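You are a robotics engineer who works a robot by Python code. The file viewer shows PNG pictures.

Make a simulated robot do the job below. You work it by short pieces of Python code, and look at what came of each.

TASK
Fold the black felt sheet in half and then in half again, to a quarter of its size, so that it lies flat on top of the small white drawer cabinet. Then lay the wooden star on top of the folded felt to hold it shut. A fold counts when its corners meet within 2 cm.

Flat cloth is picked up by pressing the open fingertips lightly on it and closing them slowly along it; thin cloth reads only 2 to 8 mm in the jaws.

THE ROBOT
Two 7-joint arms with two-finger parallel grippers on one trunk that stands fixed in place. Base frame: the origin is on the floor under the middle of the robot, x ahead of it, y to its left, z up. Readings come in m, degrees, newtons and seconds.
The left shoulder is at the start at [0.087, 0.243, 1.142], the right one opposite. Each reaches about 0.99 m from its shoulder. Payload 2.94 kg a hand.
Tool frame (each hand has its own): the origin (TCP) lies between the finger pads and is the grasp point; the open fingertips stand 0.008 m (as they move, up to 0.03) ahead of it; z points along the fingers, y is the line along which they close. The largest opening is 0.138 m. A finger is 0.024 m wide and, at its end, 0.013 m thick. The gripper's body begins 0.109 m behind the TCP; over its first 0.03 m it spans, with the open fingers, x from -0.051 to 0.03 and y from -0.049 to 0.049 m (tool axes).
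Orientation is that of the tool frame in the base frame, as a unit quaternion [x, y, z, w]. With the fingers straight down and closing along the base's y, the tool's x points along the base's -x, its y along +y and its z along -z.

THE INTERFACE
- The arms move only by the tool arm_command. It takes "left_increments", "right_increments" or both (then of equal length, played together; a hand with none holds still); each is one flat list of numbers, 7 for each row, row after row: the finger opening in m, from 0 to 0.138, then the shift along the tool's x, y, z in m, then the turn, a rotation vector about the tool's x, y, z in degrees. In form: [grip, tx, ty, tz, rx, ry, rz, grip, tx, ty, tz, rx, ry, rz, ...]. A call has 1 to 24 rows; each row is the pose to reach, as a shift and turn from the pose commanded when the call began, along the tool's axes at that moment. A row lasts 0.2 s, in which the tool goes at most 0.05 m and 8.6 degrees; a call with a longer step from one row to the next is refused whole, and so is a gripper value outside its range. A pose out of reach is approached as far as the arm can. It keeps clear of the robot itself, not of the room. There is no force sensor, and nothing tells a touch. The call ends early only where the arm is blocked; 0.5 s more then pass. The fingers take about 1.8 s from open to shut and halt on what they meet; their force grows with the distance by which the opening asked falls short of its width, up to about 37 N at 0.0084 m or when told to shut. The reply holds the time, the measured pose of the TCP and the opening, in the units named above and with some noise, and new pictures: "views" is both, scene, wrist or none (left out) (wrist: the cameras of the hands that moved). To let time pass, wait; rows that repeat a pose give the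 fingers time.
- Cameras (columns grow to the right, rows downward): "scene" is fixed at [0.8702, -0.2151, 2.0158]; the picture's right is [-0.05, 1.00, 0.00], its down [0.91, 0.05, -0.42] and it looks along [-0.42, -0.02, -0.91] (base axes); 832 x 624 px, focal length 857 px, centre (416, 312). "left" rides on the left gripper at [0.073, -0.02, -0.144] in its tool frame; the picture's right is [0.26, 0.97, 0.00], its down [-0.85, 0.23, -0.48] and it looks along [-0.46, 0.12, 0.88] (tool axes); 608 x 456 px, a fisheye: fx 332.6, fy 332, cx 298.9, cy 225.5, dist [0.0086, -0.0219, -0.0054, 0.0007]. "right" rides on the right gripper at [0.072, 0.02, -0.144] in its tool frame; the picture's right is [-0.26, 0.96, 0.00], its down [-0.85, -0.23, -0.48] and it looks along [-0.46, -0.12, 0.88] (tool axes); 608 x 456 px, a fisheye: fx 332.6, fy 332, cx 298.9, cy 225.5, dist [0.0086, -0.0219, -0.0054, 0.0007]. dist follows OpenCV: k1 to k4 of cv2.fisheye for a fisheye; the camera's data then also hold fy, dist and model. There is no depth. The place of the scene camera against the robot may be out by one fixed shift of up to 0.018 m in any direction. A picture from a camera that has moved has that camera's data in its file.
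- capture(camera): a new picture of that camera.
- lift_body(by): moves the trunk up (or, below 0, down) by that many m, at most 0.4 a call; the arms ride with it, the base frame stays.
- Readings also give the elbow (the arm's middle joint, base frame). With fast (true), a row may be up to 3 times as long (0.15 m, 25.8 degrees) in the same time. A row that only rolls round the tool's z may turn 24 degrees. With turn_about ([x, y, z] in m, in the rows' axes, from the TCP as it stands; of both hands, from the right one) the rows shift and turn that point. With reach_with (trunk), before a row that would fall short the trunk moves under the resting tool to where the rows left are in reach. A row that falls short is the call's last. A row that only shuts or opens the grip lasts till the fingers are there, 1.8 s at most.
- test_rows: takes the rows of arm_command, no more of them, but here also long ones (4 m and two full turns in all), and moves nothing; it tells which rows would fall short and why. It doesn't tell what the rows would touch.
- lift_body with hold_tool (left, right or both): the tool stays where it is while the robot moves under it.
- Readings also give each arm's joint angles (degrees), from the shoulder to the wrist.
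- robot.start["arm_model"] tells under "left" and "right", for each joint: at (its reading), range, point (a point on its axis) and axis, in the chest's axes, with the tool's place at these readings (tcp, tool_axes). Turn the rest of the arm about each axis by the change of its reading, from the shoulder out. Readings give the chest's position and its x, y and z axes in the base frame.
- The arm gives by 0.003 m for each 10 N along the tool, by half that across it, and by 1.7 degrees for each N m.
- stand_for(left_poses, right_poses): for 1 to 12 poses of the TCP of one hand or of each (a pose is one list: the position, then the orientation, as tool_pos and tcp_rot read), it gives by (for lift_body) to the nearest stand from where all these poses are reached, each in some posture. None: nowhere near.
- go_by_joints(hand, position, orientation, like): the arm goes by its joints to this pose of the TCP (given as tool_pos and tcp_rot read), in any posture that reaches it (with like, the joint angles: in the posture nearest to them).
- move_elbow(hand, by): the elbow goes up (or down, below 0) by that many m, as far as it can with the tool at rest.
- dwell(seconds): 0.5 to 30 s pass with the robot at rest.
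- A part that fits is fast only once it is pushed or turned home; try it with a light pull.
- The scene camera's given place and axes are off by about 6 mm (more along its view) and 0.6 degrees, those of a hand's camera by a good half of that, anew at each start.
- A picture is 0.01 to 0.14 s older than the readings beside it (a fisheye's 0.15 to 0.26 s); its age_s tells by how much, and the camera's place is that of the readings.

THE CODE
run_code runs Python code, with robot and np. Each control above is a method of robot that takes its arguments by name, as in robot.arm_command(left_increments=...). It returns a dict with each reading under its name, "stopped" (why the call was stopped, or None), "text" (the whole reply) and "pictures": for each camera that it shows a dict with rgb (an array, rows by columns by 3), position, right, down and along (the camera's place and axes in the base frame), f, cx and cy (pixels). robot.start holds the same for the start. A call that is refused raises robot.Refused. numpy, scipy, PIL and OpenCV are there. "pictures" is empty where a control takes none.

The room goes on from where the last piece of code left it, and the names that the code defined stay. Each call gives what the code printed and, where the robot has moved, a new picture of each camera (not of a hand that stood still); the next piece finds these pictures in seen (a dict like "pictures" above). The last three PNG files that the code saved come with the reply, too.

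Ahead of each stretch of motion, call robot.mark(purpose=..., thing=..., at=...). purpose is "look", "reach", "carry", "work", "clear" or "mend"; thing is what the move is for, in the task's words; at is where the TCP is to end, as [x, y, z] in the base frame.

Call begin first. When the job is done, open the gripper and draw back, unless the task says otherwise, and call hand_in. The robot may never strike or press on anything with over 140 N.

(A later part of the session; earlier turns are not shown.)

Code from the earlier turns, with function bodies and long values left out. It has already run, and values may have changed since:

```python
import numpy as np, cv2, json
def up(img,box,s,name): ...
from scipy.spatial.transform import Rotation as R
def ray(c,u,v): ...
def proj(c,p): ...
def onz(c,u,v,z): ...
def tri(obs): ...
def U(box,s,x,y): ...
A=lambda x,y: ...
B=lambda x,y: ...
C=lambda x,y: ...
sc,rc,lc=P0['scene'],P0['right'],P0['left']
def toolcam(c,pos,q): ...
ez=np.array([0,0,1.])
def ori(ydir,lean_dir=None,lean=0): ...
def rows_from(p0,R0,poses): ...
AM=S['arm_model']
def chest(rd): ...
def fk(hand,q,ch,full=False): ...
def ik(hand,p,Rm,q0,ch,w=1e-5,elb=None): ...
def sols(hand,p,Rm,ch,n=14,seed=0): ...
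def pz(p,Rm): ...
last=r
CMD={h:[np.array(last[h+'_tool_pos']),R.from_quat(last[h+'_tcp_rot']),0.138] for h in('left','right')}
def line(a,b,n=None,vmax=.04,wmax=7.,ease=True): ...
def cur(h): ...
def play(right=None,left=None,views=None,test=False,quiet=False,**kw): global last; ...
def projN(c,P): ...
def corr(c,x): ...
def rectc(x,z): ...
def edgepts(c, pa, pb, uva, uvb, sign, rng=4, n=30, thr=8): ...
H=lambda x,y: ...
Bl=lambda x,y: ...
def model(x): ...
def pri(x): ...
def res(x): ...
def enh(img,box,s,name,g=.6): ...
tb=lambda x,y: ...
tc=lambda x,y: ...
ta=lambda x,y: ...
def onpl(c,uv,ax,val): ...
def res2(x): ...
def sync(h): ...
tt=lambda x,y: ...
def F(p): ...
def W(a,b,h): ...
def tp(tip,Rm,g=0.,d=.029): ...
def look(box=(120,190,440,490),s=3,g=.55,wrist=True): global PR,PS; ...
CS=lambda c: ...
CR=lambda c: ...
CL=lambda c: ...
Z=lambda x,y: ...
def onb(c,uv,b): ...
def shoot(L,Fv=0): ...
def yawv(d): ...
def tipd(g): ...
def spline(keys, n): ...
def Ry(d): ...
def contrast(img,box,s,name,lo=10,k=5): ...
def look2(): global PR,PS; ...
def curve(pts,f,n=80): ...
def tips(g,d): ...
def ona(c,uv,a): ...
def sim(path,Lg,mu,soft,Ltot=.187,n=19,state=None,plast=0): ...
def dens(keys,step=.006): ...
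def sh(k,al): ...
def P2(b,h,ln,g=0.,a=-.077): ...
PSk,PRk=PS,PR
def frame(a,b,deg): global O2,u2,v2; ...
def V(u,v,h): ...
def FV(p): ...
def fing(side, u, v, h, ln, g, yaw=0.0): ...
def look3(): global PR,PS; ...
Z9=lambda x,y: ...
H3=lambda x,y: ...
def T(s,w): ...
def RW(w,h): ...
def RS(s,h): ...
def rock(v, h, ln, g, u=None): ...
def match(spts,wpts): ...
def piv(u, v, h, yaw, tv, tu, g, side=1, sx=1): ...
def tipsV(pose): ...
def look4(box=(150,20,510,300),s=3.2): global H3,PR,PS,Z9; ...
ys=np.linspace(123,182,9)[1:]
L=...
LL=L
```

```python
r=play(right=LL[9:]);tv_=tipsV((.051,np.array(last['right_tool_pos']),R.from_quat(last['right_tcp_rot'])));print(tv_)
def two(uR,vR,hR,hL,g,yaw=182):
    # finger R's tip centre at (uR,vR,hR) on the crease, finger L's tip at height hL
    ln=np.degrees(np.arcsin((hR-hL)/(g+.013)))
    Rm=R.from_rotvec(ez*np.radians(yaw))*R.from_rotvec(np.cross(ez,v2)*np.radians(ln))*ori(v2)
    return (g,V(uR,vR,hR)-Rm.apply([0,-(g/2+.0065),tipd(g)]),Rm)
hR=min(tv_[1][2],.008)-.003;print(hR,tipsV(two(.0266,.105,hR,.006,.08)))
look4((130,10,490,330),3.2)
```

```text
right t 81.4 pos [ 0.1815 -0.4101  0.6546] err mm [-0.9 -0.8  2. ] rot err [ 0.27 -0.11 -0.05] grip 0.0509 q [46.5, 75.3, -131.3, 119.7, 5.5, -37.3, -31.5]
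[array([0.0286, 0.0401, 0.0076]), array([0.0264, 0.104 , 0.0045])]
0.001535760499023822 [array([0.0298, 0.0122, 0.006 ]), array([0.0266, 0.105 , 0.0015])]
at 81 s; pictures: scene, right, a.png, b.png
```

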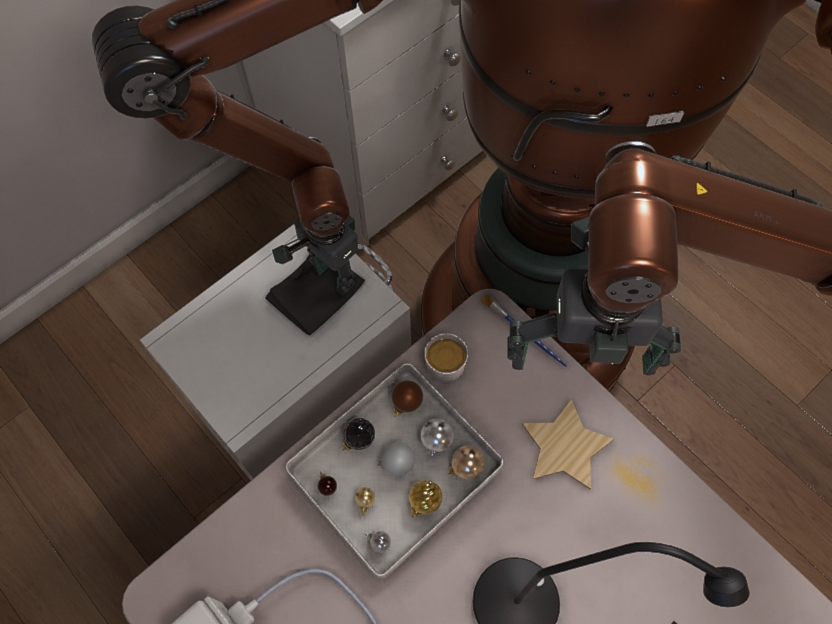

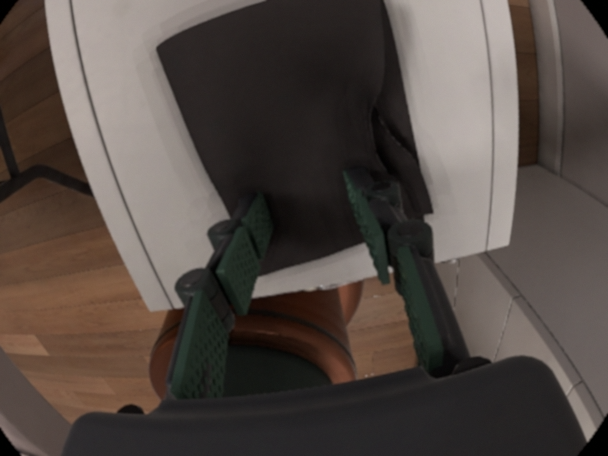

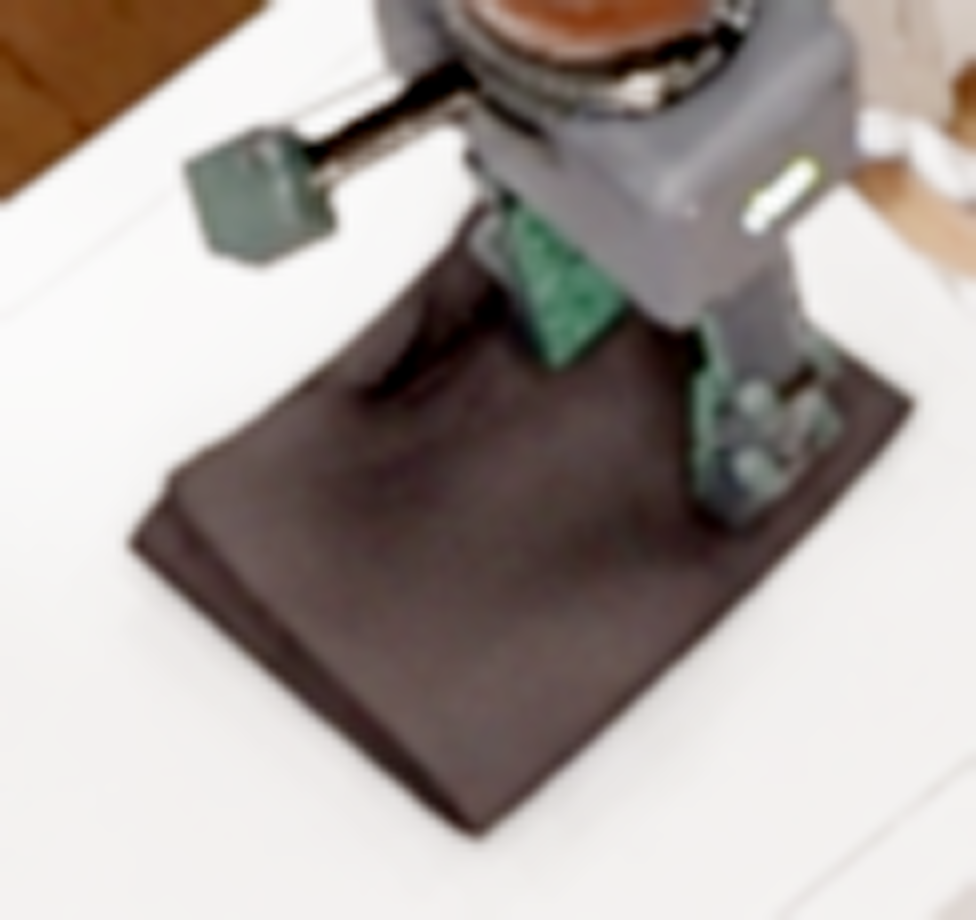

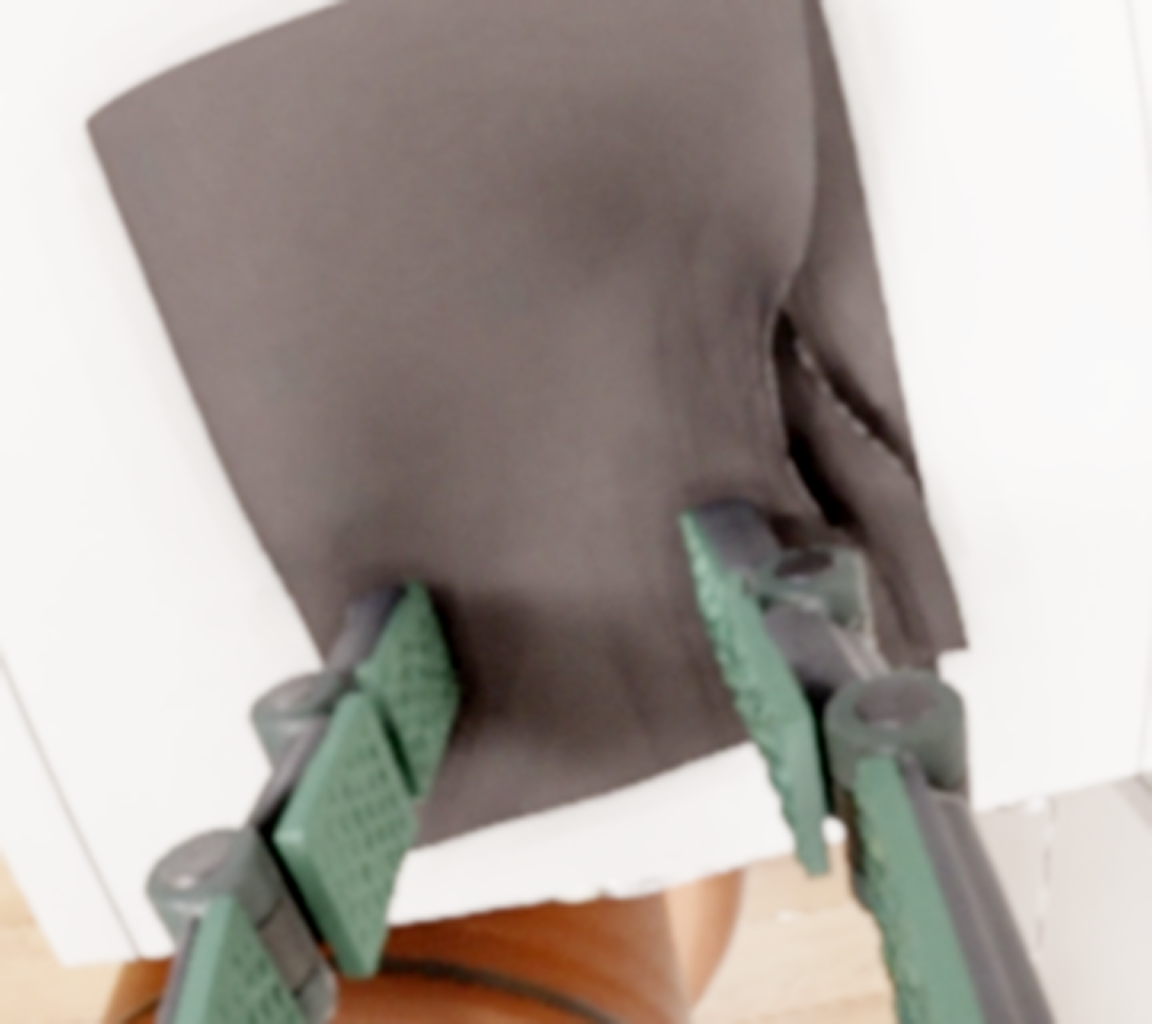

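```python
print('base corners',RW((968,648),.004),RW((936,668),.001),'edge',RW((890,320),.003),RW((830,30),.003))
print('apex near',RS((917,402),.006),'mid',RS((700,635),.008),'spine',RS((477,841),.008))
print('apex wrist',[RW(w,.008) for w in[(86,125),(180,370),(290,600)]])
print('lip',[RW(w,.022) for w in[(815,150),(782,305),(772,380),(790,450),(830,520)]])
print('inner edge',[RW(w,.012) for w in[(800,350),(860,425),(920,490)]])
print('spine',RS((128,543),.006),RS((170,475),.03))
print('near edge',[RW(w,.01) for w in[(420,850),(600,795),(750,742)]])
```

```text
base corners [-0.0003 -0.0033  0.004 ] [-0.0049  0.0027  0.001 ] edge [0.0655 0.0056 0.003 ] [0.1167 0.0069 0.003 ]
apex near [-0.0122  0.1082  0.006 ] mid [0.0632 0.1177 0.008 ] spine [0.1324 0.1202 0.008 ]
apex wrist [array([0.1306, 0.1272, 0.008 ]), array([0.0855, 0.1237, 0.008 ]), array([0.0412, 0.1182, 0.008 ])]
lip [array([0.0969, 0.0193, 0.022 ]), array([0.0744, 0.0287, 0.022 ]), array([0.0632, 0.0322, 0.022 ]), array([0.0516, 0.0312, 0.022 ]), array([0.0388, 0.0263, 0.022 ])]
inner edge [array([0.0649, 0.0247, 0.012 ]), array([0.0505, 0.0164, 0.012 ]), array([0.0369, 0.007 , 0.012 ])]
spine [0.1397 0.0084 0.006 ] [0.1266 0.0138 0.03  ]
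near edge [array([-0.0146,  0.1103,  0.01  ]), array([-0.0106,  0.0735,  0.01  ]), array([-0.0063,  0.0436,  0.01  ])]
at 81 s; pictures: none, as the robot has not moved
```

```python
L=[two(.0266,.105,.0022,.0052,g) for g in np.linspace(.051,.094,8)[1:]]
L.append(L[-1])
robot.mark(purpose='work',thing='black felt sheet',at=[float(v) for v in L[-1][1]])
r=play(right=L);print(tipsV((.094,np.array(last['right_tool_pos']),R.from_quat(last['right_tcp_rot']))))
look4((130,10,490,330),3.2)
```

```text
right t 83.2 pos [ 0.1671 -0.4271  0.6465] err mm [-0.7 -0.8  0.3] rot err [-0.26  0.24  0.1 ] grip 0.0941 q [40.8, 77.8, -127.2, 118.0, 2.6, -35.3, -33.0]
[array([ 0.0305, -0.0031,  0.0059]), array([0.0265, 0.1038, 0.0022])]
at 83 s; pictures: scene, right, a.png, b.png
```

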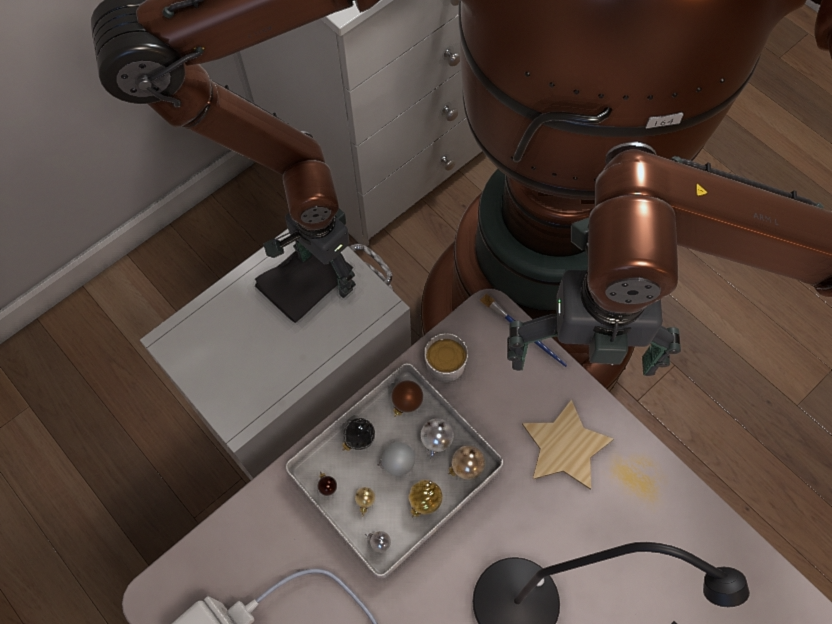

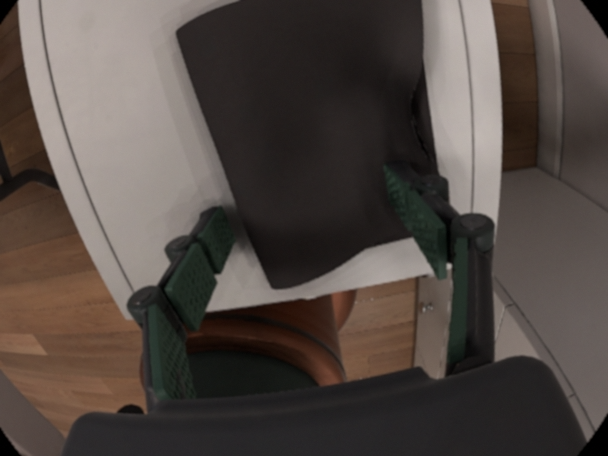

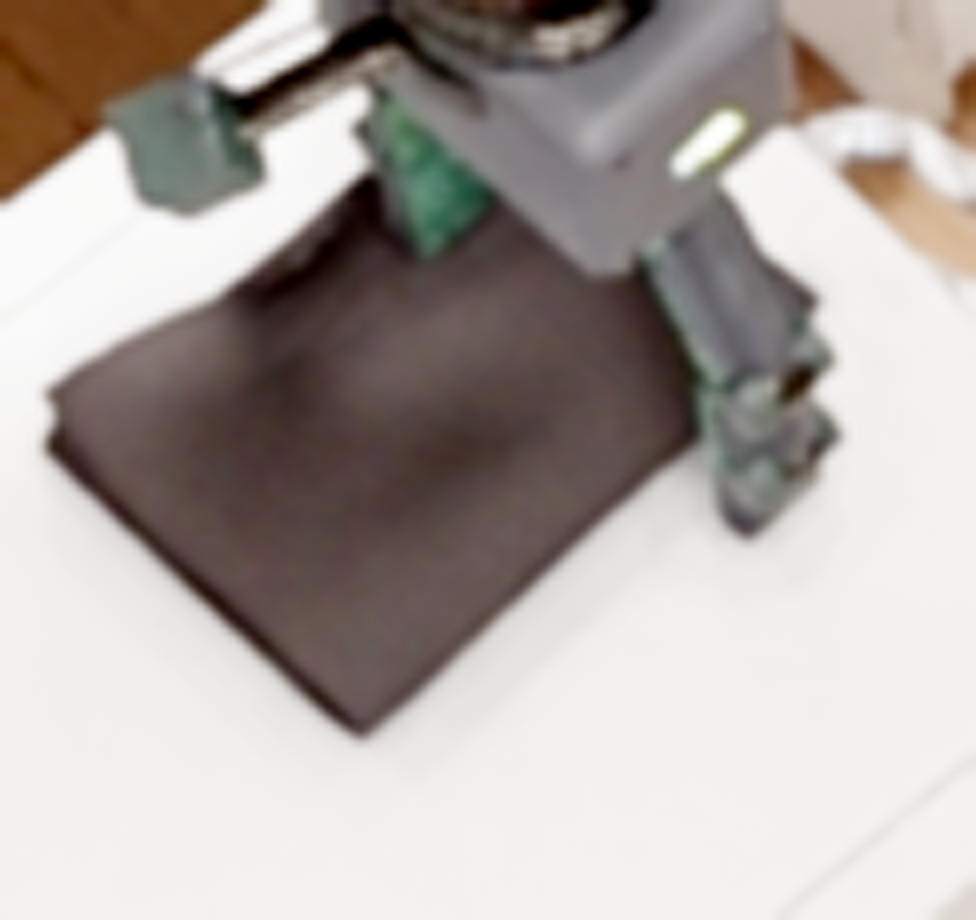

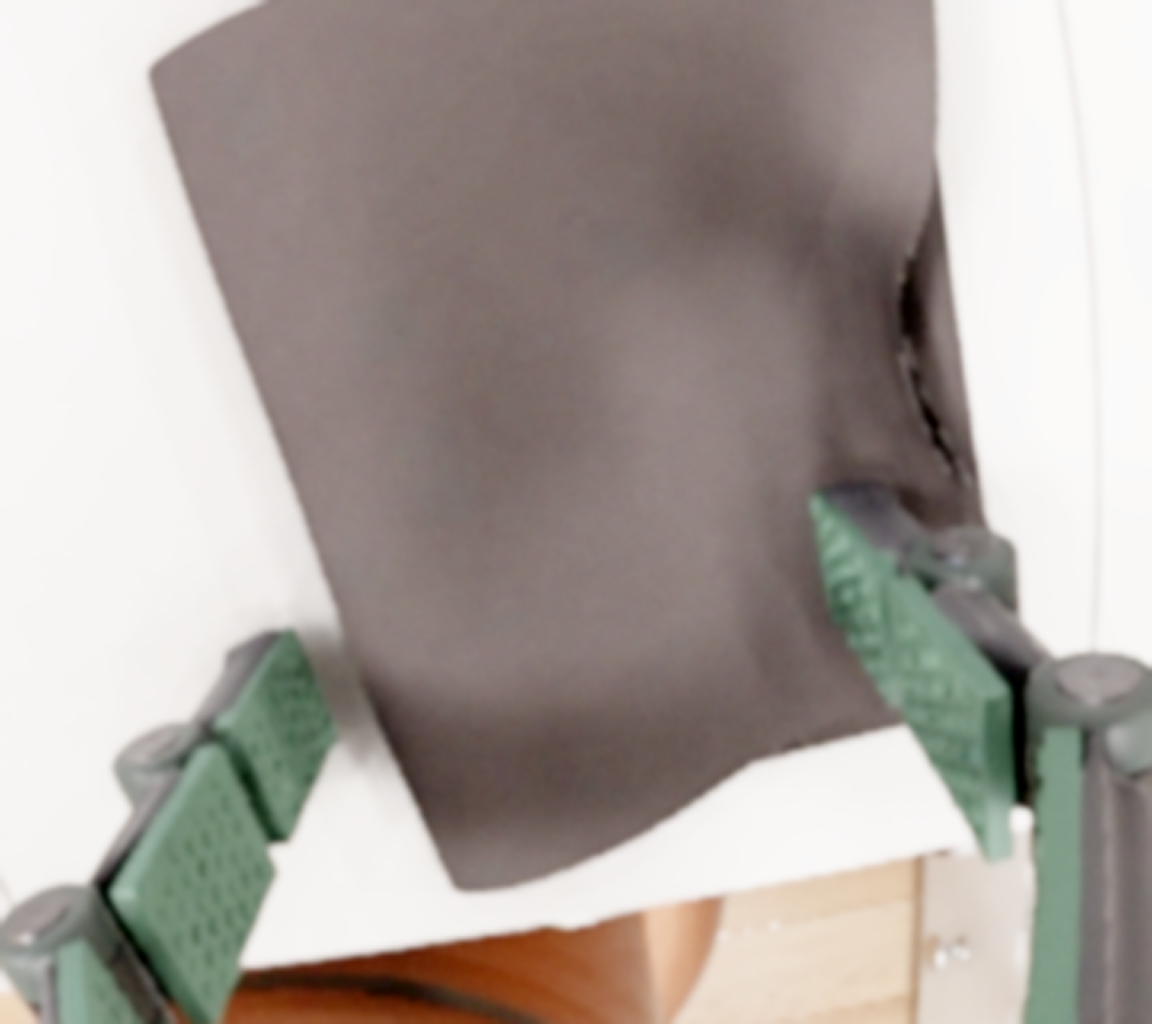

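```python
PSx,PRx=PS,PR
print('base edge',RW((985,520),.003),RW((965,400),.003),RW((940,190),.003))
print('apex scene',RS((690,440),.012),RS((520,595),.01),RS((362,742),.008))
print('apex wrist',[RW(w,.012) for w in[(148,75),(250,380),(345,630),(455,885)]])
print('lip',[RW(w,.018) for w in[(935,50),(930,190),(900,290),(908,370),(950,465)]])
print('spine',RS((45,447),.006),RS((48,395),.03))
print('near edge',[RW(w,.01) for w in[(520,885),(640,830),(750,762),(900,722)]])
print([F(V(0,-.035,0)),F(V(.14,-.03,0))])
enh(PR['rgb'],(330,120,520,340),5,'b.png',.4)
```

```text
base edge [ 0.0277 -0.0279  0.003 ] [ 0.0502 -0.0259  0.003 ] [ 0.0864 -0.0262  0.003 ]
apex scene [0.0329 0.0814 0.012 ] [0.0859 0.0826 0.01  ] [0.1348 0.084  0.008 ]
apex wrist [array([0.131 , 0.0891, 0.012 ]), array([0.0802, 0.0869, 0.012 ]), array([0.0361, 0.0846, 0.012 ]), array([-0.0191,  0.0807,  0.012 ])]
lip [array([ 0.1089, -0.0235,  0.018 ]), array([ 0.0877, -0.0187,  0.018 ]), array([ 0.0732, -0.0115,  0.018 ]), array([ 0.0608, -0.0111,  0.018 ]), array([ 0.0444, -0.0164,  0.018 ])]
spine [ 0.1375 -0.0236  0.006 ] [ 0.1332 -0.021   0.03  ]
near edge [array([-0.0235,  0.0691,  0.01  ]), array([-0.0164,  0.0444,  0.01  ]), array([-0.0066,  0.0223,  0.01  ]), array([-0.0052, -0.0065,  0.01  ])]
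[array([-0.1551, -0.0999,  0.    ]), array([-0.0155, -0.0888,  0.    ])]
at 83 s; pictures: b.png
```

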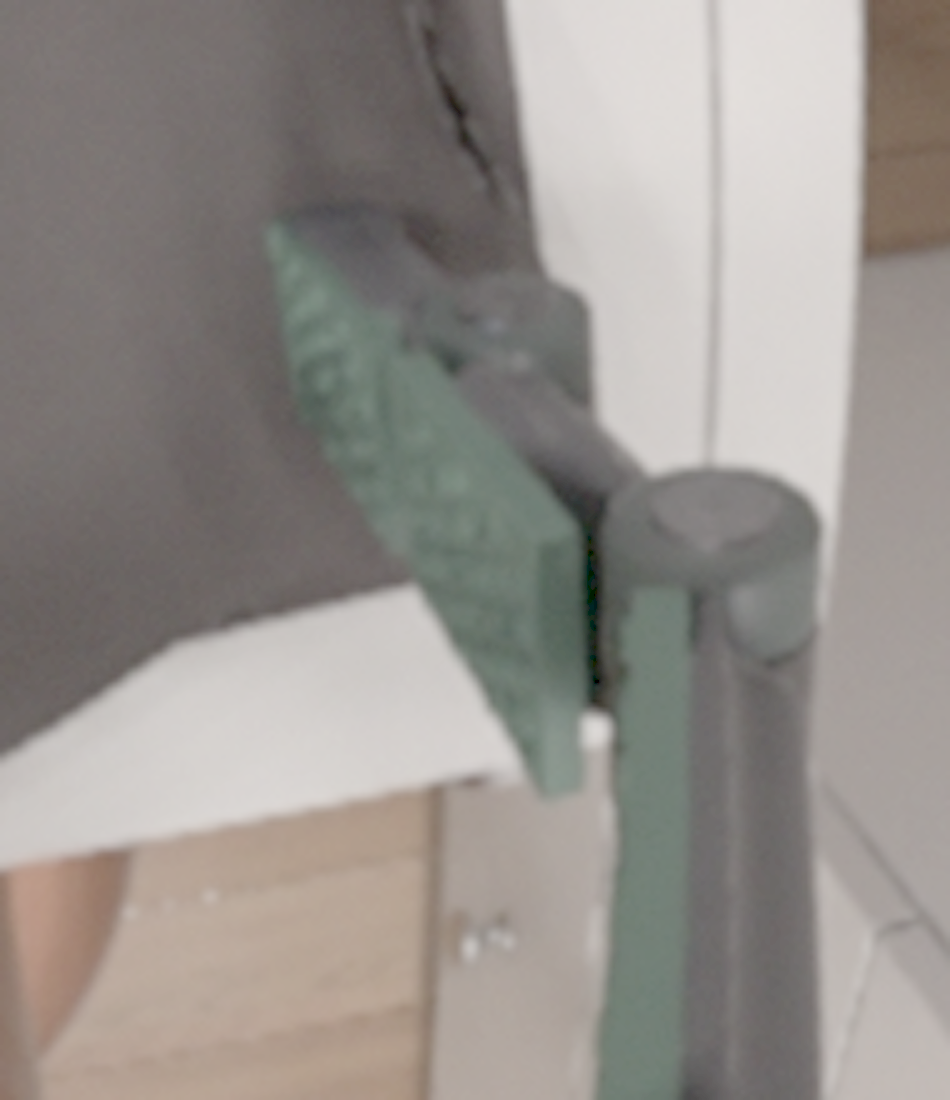

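```python
c0=cur('right')
robot.mark(purpose='clear',thing='black felt sheet',at=[float(v) for v in c0[1]+ez*.055])
L=[(.094,c0[1]+ez*h,c0[2]) for h in(.006,.018,.034,.048,.055)]
r=play(right=L);print(tipsV((.094,np.array(last['right_tool_pos']),R.from_quat(last['right_tcp_rot']))))
look4((130,10,490,330),3.2)
```

```text
right t 84.6 pos [ 0.1666 -0.4272  0.7023] err mm [-1.2 -0.9  1.1] rot err [-0.26  0.24  0.1 ] grip 0.0941 q [42.6, 85.3, -126.3, 127.1, 6.1, -38.2, -39.7]
[array([ 0.0302, -0.0035,  0.0617]), array([0.0262, 0.1034, 0.058 ])]
at 85 s; pictures: scene, right, a.png, b.png
```

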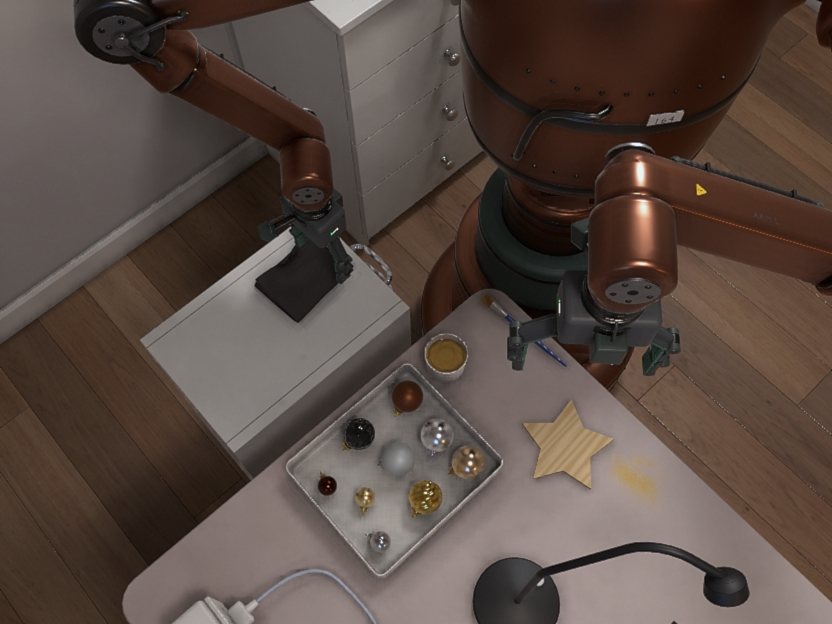

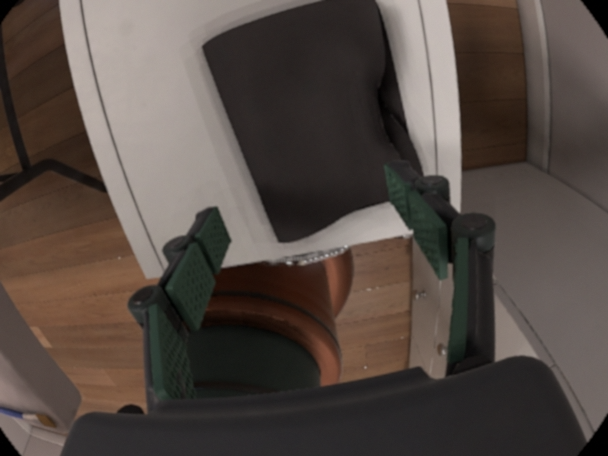

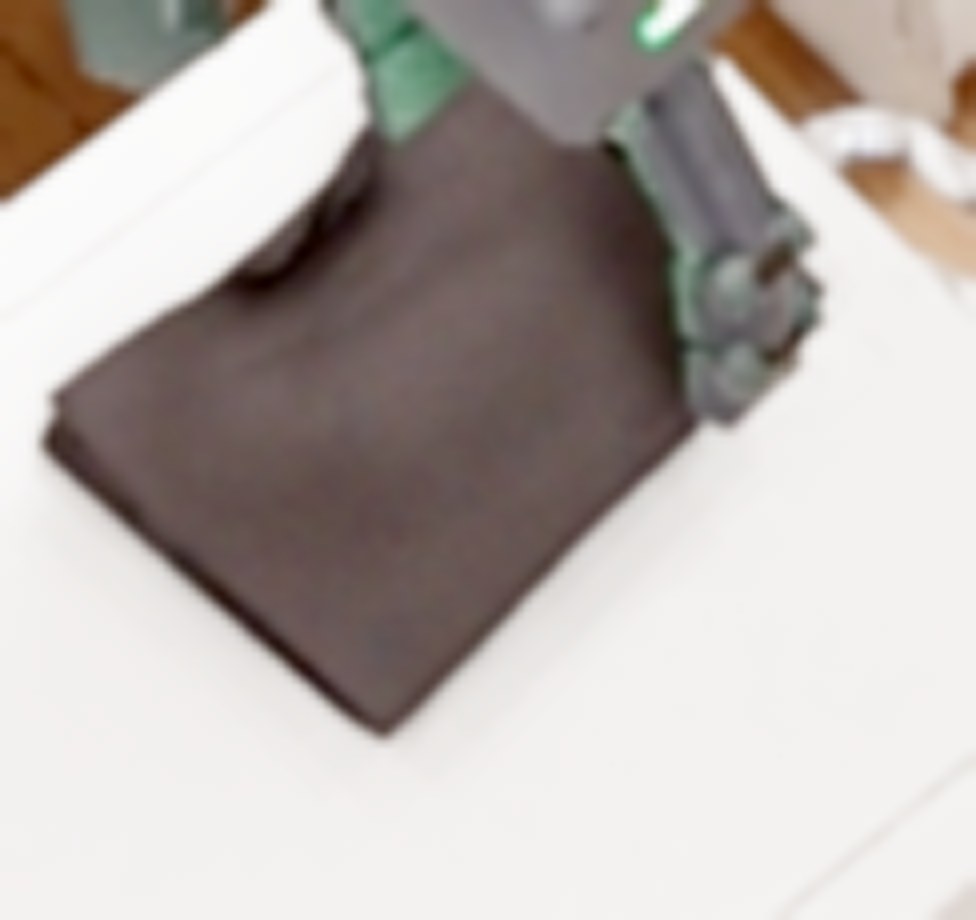

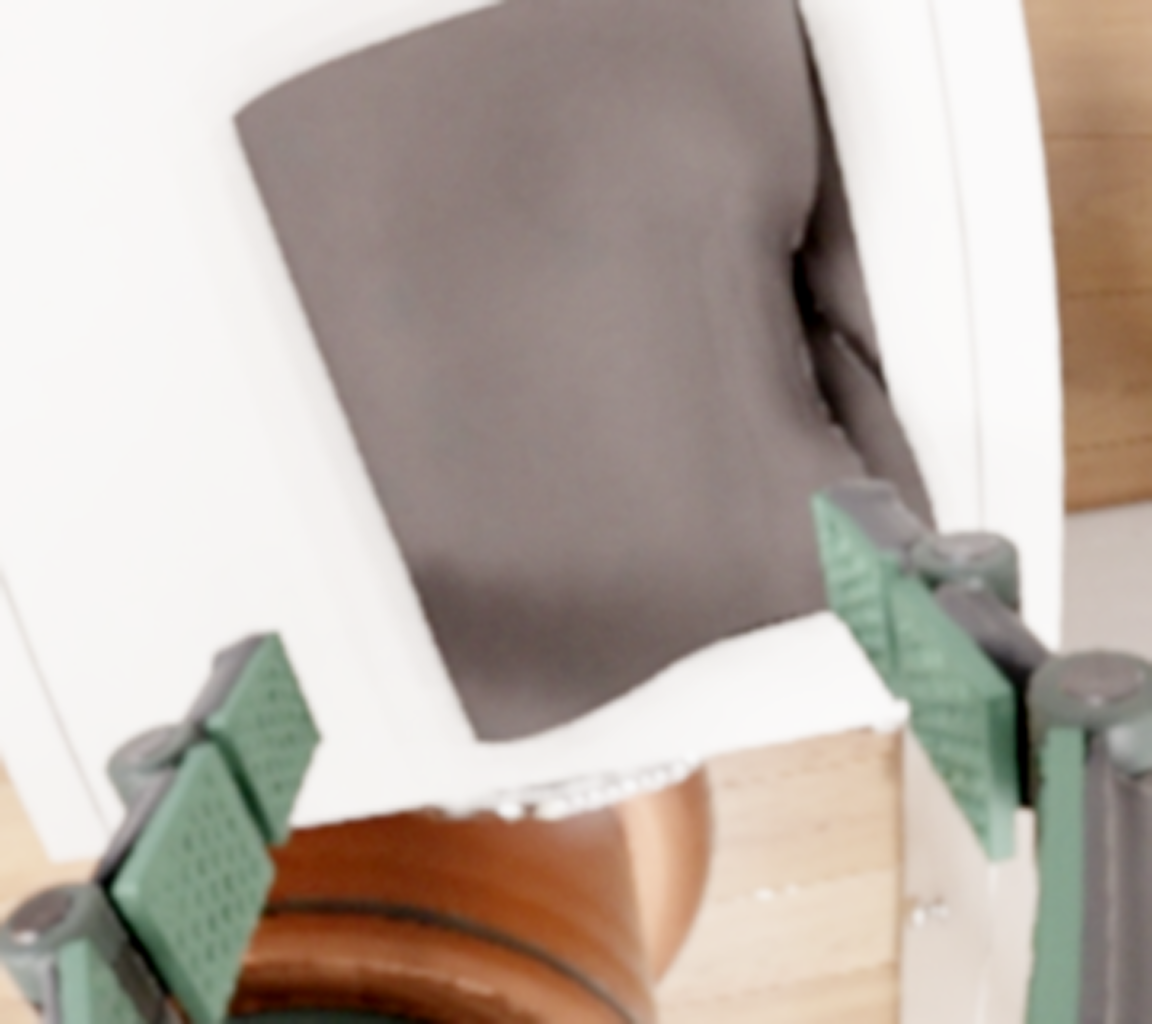

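```python
PSy,PRy=PS,PR
ims=[robot.capture(camera='scene')['pictures']['scene']['rgb'].astype(float) for i in range(4)]
ms=np.mean(ims,0)
enh(ms.astype(np.uint8),(510,390,630,500),8,'a.png',1.)
pl=[robot.capture(camera='left')['pictures']['left'] for i in range(3)];PL=pl[0]
enh(np.mean([p['rgb'] for p in pl],0).astype(np.uint8),(265,55,385,170),8,'b.png',1.)
print(last['left_tool_pos'],last['left_joint angles'],last['chest position'])
```

```text
[0.5085, -0.0457, 1.101] [78.6, 24.6, -52.1, 105.5, 84.5, -110.8, 92.2] [0.0124, -0.0005, 1.2822]
at 85 s; pictures: a.png, b.png
```

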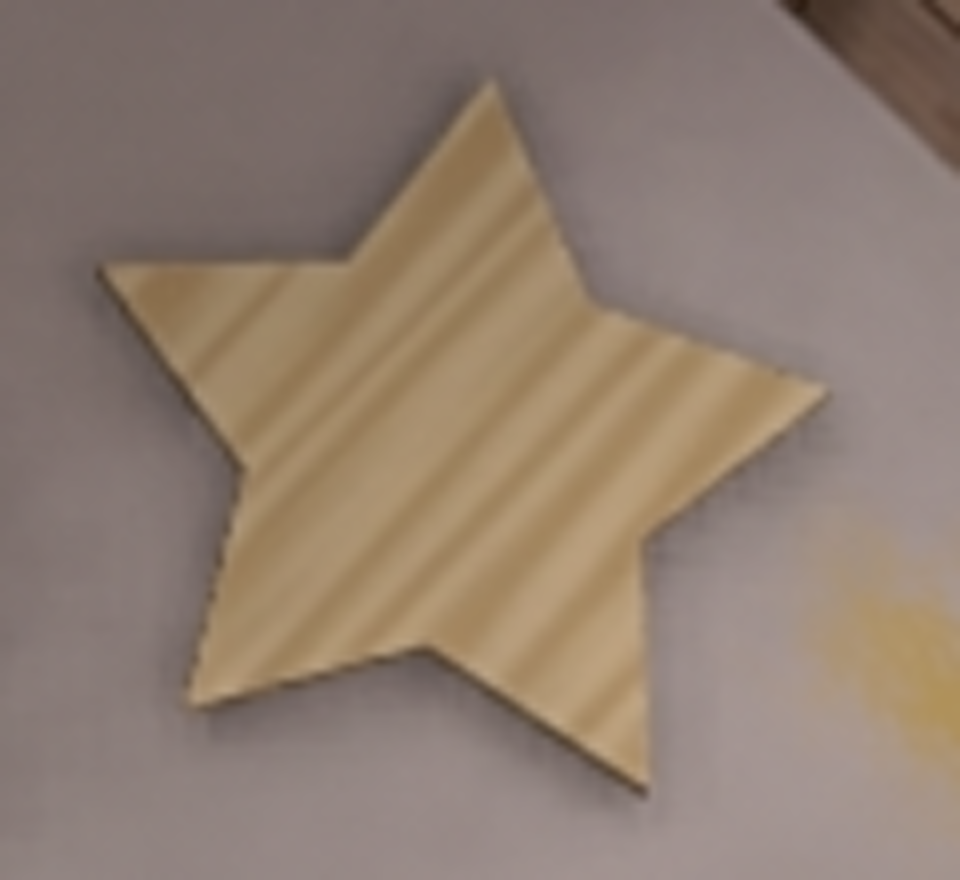

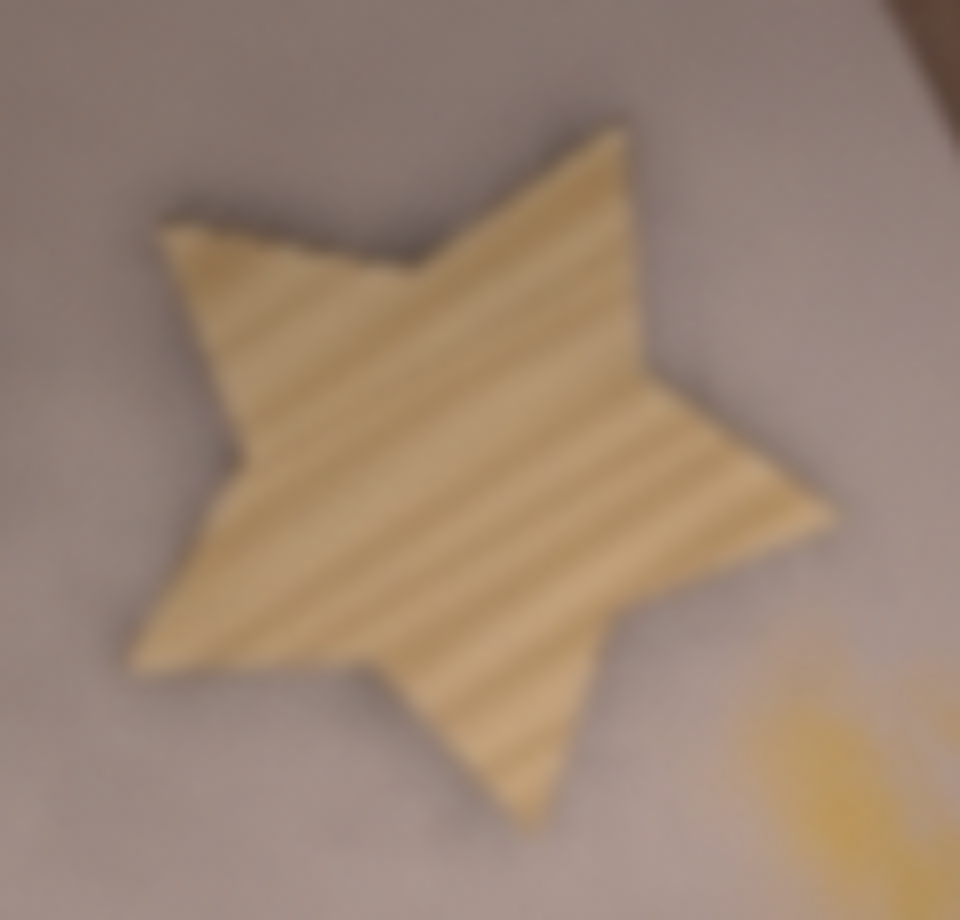

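```python
sa=lambda x,y:U((510,390),8,x,y);sb=lambda x,y:U((265,55),8,x,y);s0_=lambda x,y:U((250,50),5,x,y)
star_s=[(493,74),(590,300),(836,389),(643,543),(650,793),(425,645),(186,706),(246,467),(100,262),(350,262)]
star_l1=[(628,118),(645,368),(848,517),(612,610),(532,838),(375,662),(118,675),(245,458),(152,222),(422,268)]
star_l0=[(558,120),(573,345),(742,470),(538,555),(470,742),(335,598),(118,602),(220,420),(143,208),(375,255)]
pts=[]
for a,b,c in zip(star_s,star_l1,star_l0):
    p,e=tri([(CS(sc),*sa(*a)),(CL(PL),*sb(*b)),(CL(lc),*s0_(*c))]);pts.append(p);print(p,np.round(e,4))
pts=np.array(pts);zs=pts[:,2].mean()
ps=np.array([onz(CS(sc),*sa(*a),zs) for a in star_s]);cs_=ps.mean(0);print(cs_,pts.mean(0))
d=ps-cs_;print(np.hypot(d[:,0],d[:,1]).round(4),np.degrees(np.arctan2(d[:,1],d[:,0])).round(1))
print('lamp base',onz(CS(sc),516,602,.77),'lamp head',tri([(CS(sc),726,586),(CR(PRk),*H(950,122))]),'neck',tri([(CS(sc),645,548),(CR(PRk),*H(990,140))]))
print('cup',tri([(CS(sc),446,355),(CR(rc),563,105)]))
```

```text
[ 0.4317 -0.0034  0.7507] [0.0023 0.0014 0.0015]
[0.4762 0.014  0.7502] [0.0022 0.0006 0.0018]
[0.4915 0.0597 0.7499] [0.0016 0.0009 0.0017]
[0.5232 0.0224 0.7484] [0.0018 0.0003 0.0015]
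[0.5709 0.022  0.7478] [0.0015 0.0007 0.002 ]
[ 0.5452 -0.0183  0.7485] [0.0027 0.0008 0.0021]
[ 0.5595 -0.0641  0.7485] [0.002  0.0014 0.0021]
[ 0.513  -0.0525  0.7496] [0.0021 0.0011 0.0014]
[ 0.4736 -0.0801  0.7483] [0.0022 0.0016 0.0019]
[ 0.4701 -0.031   0.7461] [0.0026 0.0012 0.0016]
[ 0.5054 -0.0152  0.7488] [ 0.5055 -0.0131  0.7488]
[0.0749 0.04   0.0749 0.0401 0.0749 0.0403 0.074  0.0398 0.0744 0.0395] [ 172.6  137.1  100.6   63.1   28.3   -8.4  -43.5  -80.  -115.8 -151.6]
lamp base [ 0.7407 -0.093   0.77  ] lamp head (array([0.7541, 0.0817, 1.134 ]), [np.float64(0.0015954364302474015), np.float64(0.00159543643024754)]) neck (array([0.7179, 0.0053, 1.1506]), [np.float64(0.009489190621168157), np.float64(0.009489190621168013)])
cup (array([ 0.3771, -0.2031,  0.778 ]), [np.float64(0.0013302192375394808), np.float64(0.0013302192375393917)])
at 85 s; pictures: none, as the robot has not moved
```

```python
print(CMD)
from PIL import Image
for cam in ['scene','right','left']:
    r=robot.capture(camera=cam)
    Image.fromarray(r['pictures'][cam]['rgb']).save(cam+'.png')
    seen[cam]=r['pictures'][cam]
print(r['text'])
```

```text
{'left': [array([ 0.5091, -0.0449,  1.1003]), Rotation.from_matrix(array([[-1.   ,  0.   , -0.002],
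                            [ 0.   ,  1.   ,  0.   ],
                            [ 0.002,  0.   , -1.   ]])), 0.138], 'right': [array([ 0.1678, -0.4263,  0.7012]), Rotation.from_matrix(array([[ 0.7581, -0.6519, -0.0183],
                            [-0.6522, -0.7578, -0.0213],
                            [ 0.    ,  0.028 , -0.9996]])), 0.094]}
taken
at 85 s; pictures: scene.png, right.png, left.png
```

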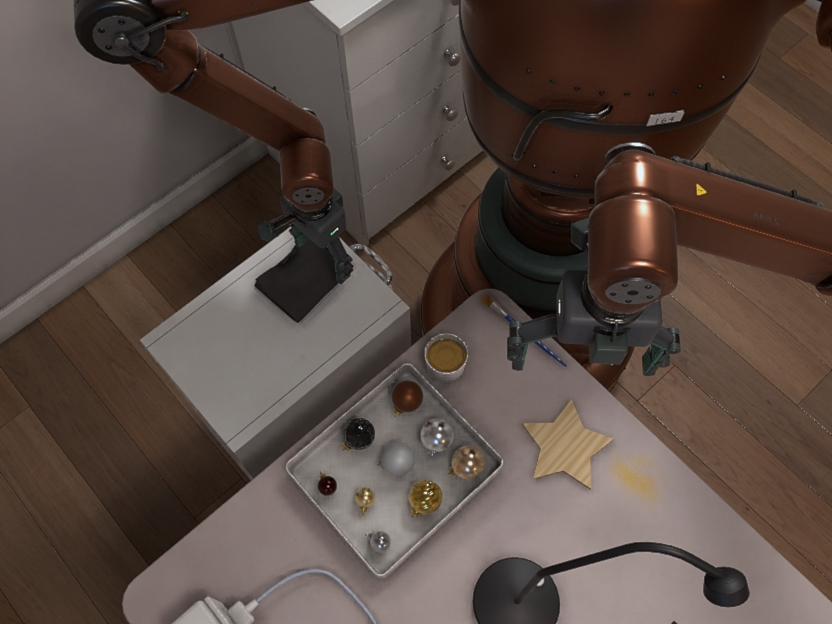

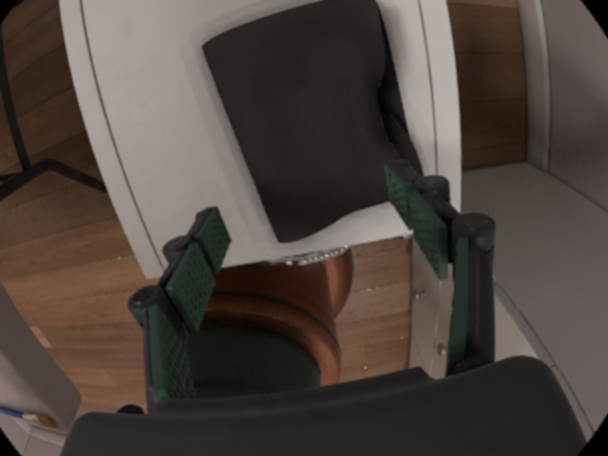

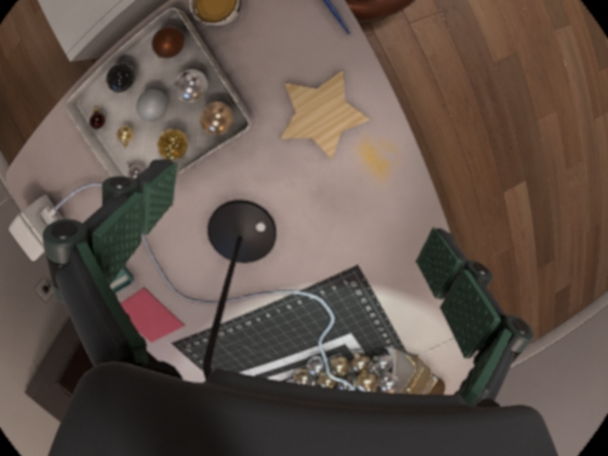

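```python
print(AM['right']['range'])
print('corner',V(-.005,-.03,.02),'centre',V(.047,.011,.02),cs_)
def Rx(deg): # tool x at base yaw deg, fingers down
    return ori(yawv(deg-90))
print(Rx(-40.7).as_matrix().round(3))
pr=seen['right'];g0,p0,R0=cur('right')
def camat(p,Rm):
    c=dict(pr);D=Rm*R0.inv()
    c['position']=p+D.apply(np.array(pr['position'])-p0)
    for k in('right','down','along'): c[k]=D.apply(pr[k])
    return c
for p,yw in [((.1678,-.4263,.70),-40.7),((.175,-.42,.77),-25),((.185,-.41,.78),-15),((.18,-.42,.78),0),((.19,-.40,.80),-10)]:
    c=camat(np.array(p),Rx(yw))
    print(p,yw,[np.round(proj(c,V(u,v,.02))) for u,v in[(-.005,-.03),(-.005,.084),(.138,.084),(.138,-.028)]])
```

```text
[[-66.0, 170.0], [-23.0, 147.0], [-147.0, 147.0], [2.0, 144.0], [-164.0, 164.0], [-115.0, 115.0], [-172.0, 172.0]]
corner [ 0.0875 -0.464   0.6392] centre [ 0.1535 -0.4692  0.6392] [ 0.5054 -0.0152  0.7488]
[[ 0.758 -0.652  0.   ]
 [-0.652 -0.758 -0.   ]
 [ 0.     0.    -1.   ]]
(0.1678, -0.4263, 0.7) -40.7 [array([418., 197.]), array([262., 230.]), array([202.,  28.]), array([383., -11.])]
(0.175, -0.42, 0.77) -25 [array([392., 192.]), array([268., 186.]), array([272.,  21.]), array([410.,  34.])]
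(0.185, -0.41, 0.78) -15 [array([393., 205.]), array([278., 181.]), array([314.,  25.]), array([437.,  63.])]
(0.18, -0.42, 0.78) 0 [array([362., 224.]), array([257., 173.]), array([333.,  31.]), array([441.,  99.])]
(0.19, -0.4, 0.8) -10 [array([392., 205.]), array([287., 172.]), array([336.,  30.]), array([445.,  76.])]
at 85 s; pictures: none, as the robot has not moved
```

```python
pA=np.array([.182,-.418,.785])
L=line(cur('right'),(.112,pA,Rx(-2)),n=6)
print(play(right=L,test=True))
robot.mark(purpose='reach',thing='wooden star',at=[.486,-.025,.772])
play(right=L)
look4(box=(220,10,480,270),s=3.6)
```

```text
every row is in reach
right t 86.5 pos [ 0.1815 -0.4201  0.7856] err mm [-0.5 -2.1  0.6] rot err [-0.   -0.23  0.4 ] grip 0.1118 q [47.3, 98.0, -124.5, 140.2, 13.7, -40.3, -90.1]
at 86 s; pictures: scene, right, a.png, b.png
```

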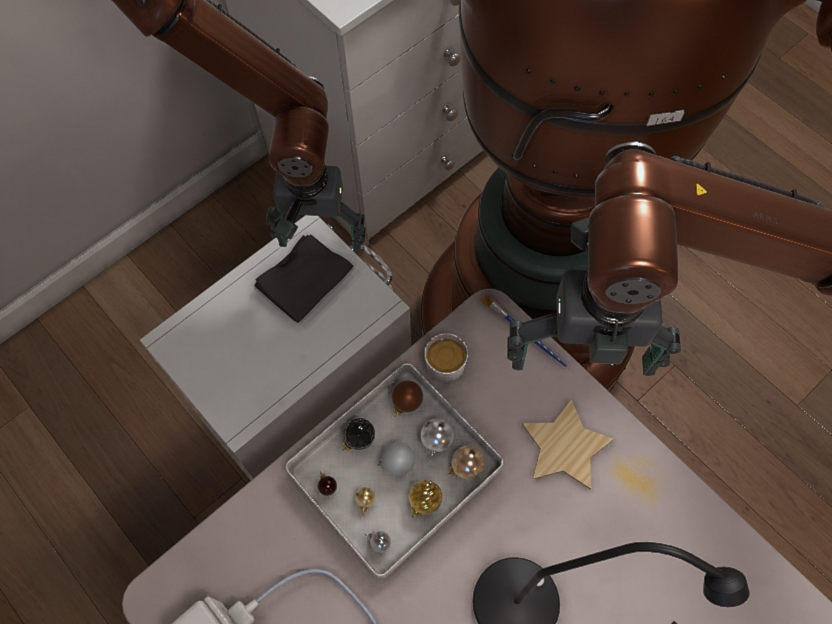

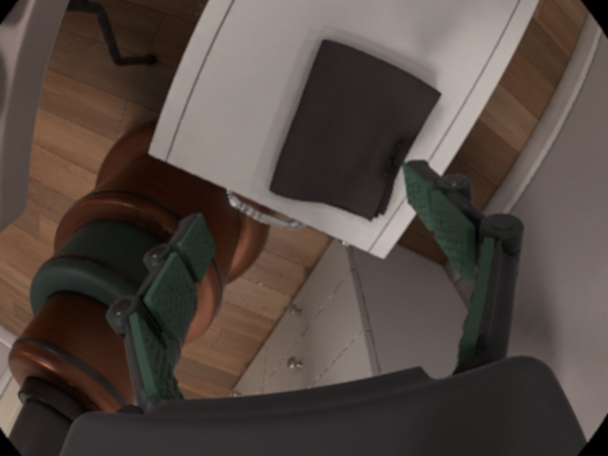

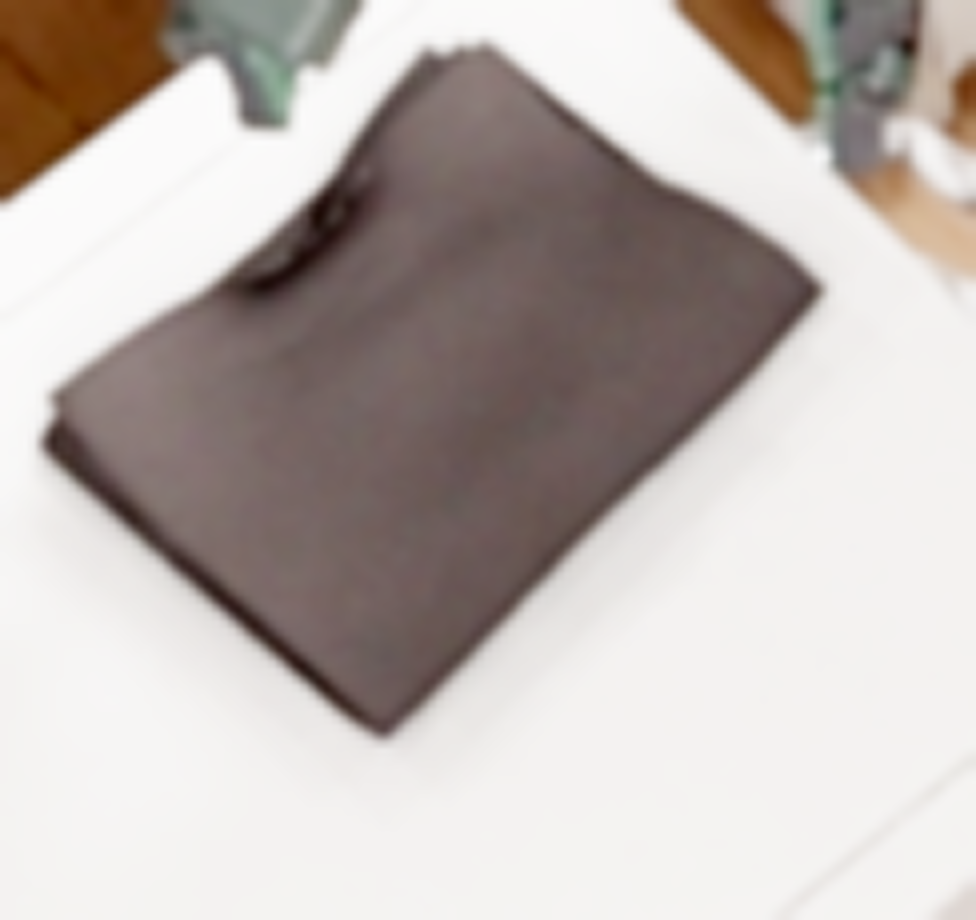

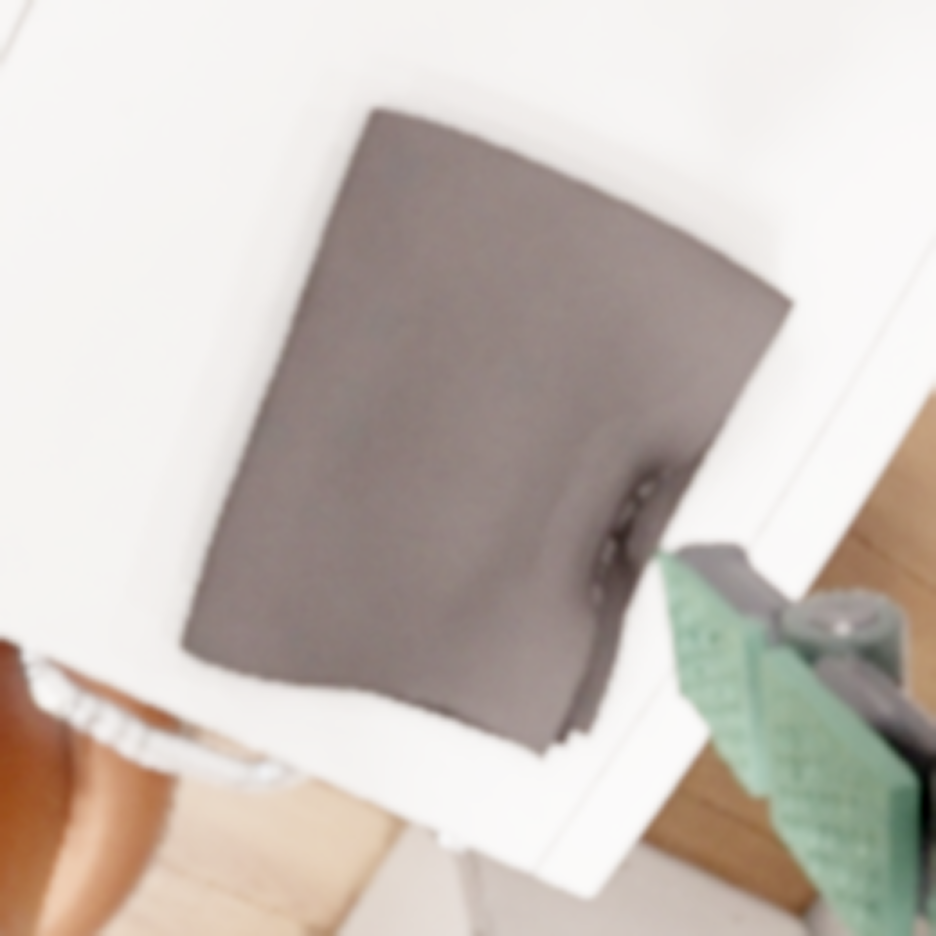

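```python
for s_,w_ in [((487,42),(543,757)),((457,48),(563,744)),((428,48),(590,735)),((822,290),(181,647)),((385,738),(374,108)),((53,400),(794,302)),((42,442),(794,302))]:
    print(s_,w_,T(s_,w_))
for w_ in [(543,757),(563,744),(590,735)]:
    print(w_,[RW(w_,h) for h in(.004,.012,.02,.03)])
prs=np.mean([robot.capture(camera='right')['pictures']['right']['rgb'] for i in range(6)],0)
pss=np.mean([robot.capture(camera='scene')['pictures']['scene']['rgb'] for i in range(6)],0)
contrast(prs,(345,125,425,230),9,'a.png',lo=10,k=5)
contrast(pss,(270,228,330,280),15,'b.png',lo=15,k=6)
```

```text
(487, 42) (543, 757) (array([ 0.0008, -0.0215,  0.0281]), 0.001)
(457, 48) (563, 744) (array([ 0.0089, -0.0212,  0.0355]), 0.0009)
(428, 48) (590, 735) (array([ 0.0101, -0.0326,  0.0222]), 0.0007)
(822, 290) (181, 647) (array([-0.0147,  0.0769,  0.0205]), 0.0027)
(385, 738) (374, 108) (array([0.1289, 0.0914, 0.0136]), 0.0033)
(53, 400) (794, 302) (array([ 0.1345, -0.0136,  0.038 ]), 0.0014)
(42, 442) (794, 302) (array([ 0.1378, -0.0237,  0.0092]), 0.0003)
(543, 757) [array([-0.0085, -0.0326,  0.004 ]), array([-0.0057, -0.0291,  0.012 ]), array([-0.003 , -0.0257,  0.02  ]), array([ 0.0005, -0.0214,  0.03  ])]
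(563, 744) [array([-0.0023, -0.0357,  0.004 ]), array([ 0.0004, -0.0321,  0.012 ]), array([ 0.003 , -0.0286,  0.02  ]), array([ 0.0062, -0.0242,  0.03  ])]
(590, 735) [array([ 0.0038, -0.0413,  0.004 ]), array([ 0.0063, -0.0376,  0.012 ]), array([ 0.0087, -0.034 ,  0.02  ]), array([ 0.0118, -0.0294,  0.03  ])]
at 86 s; pictures: a.png, b.png
```

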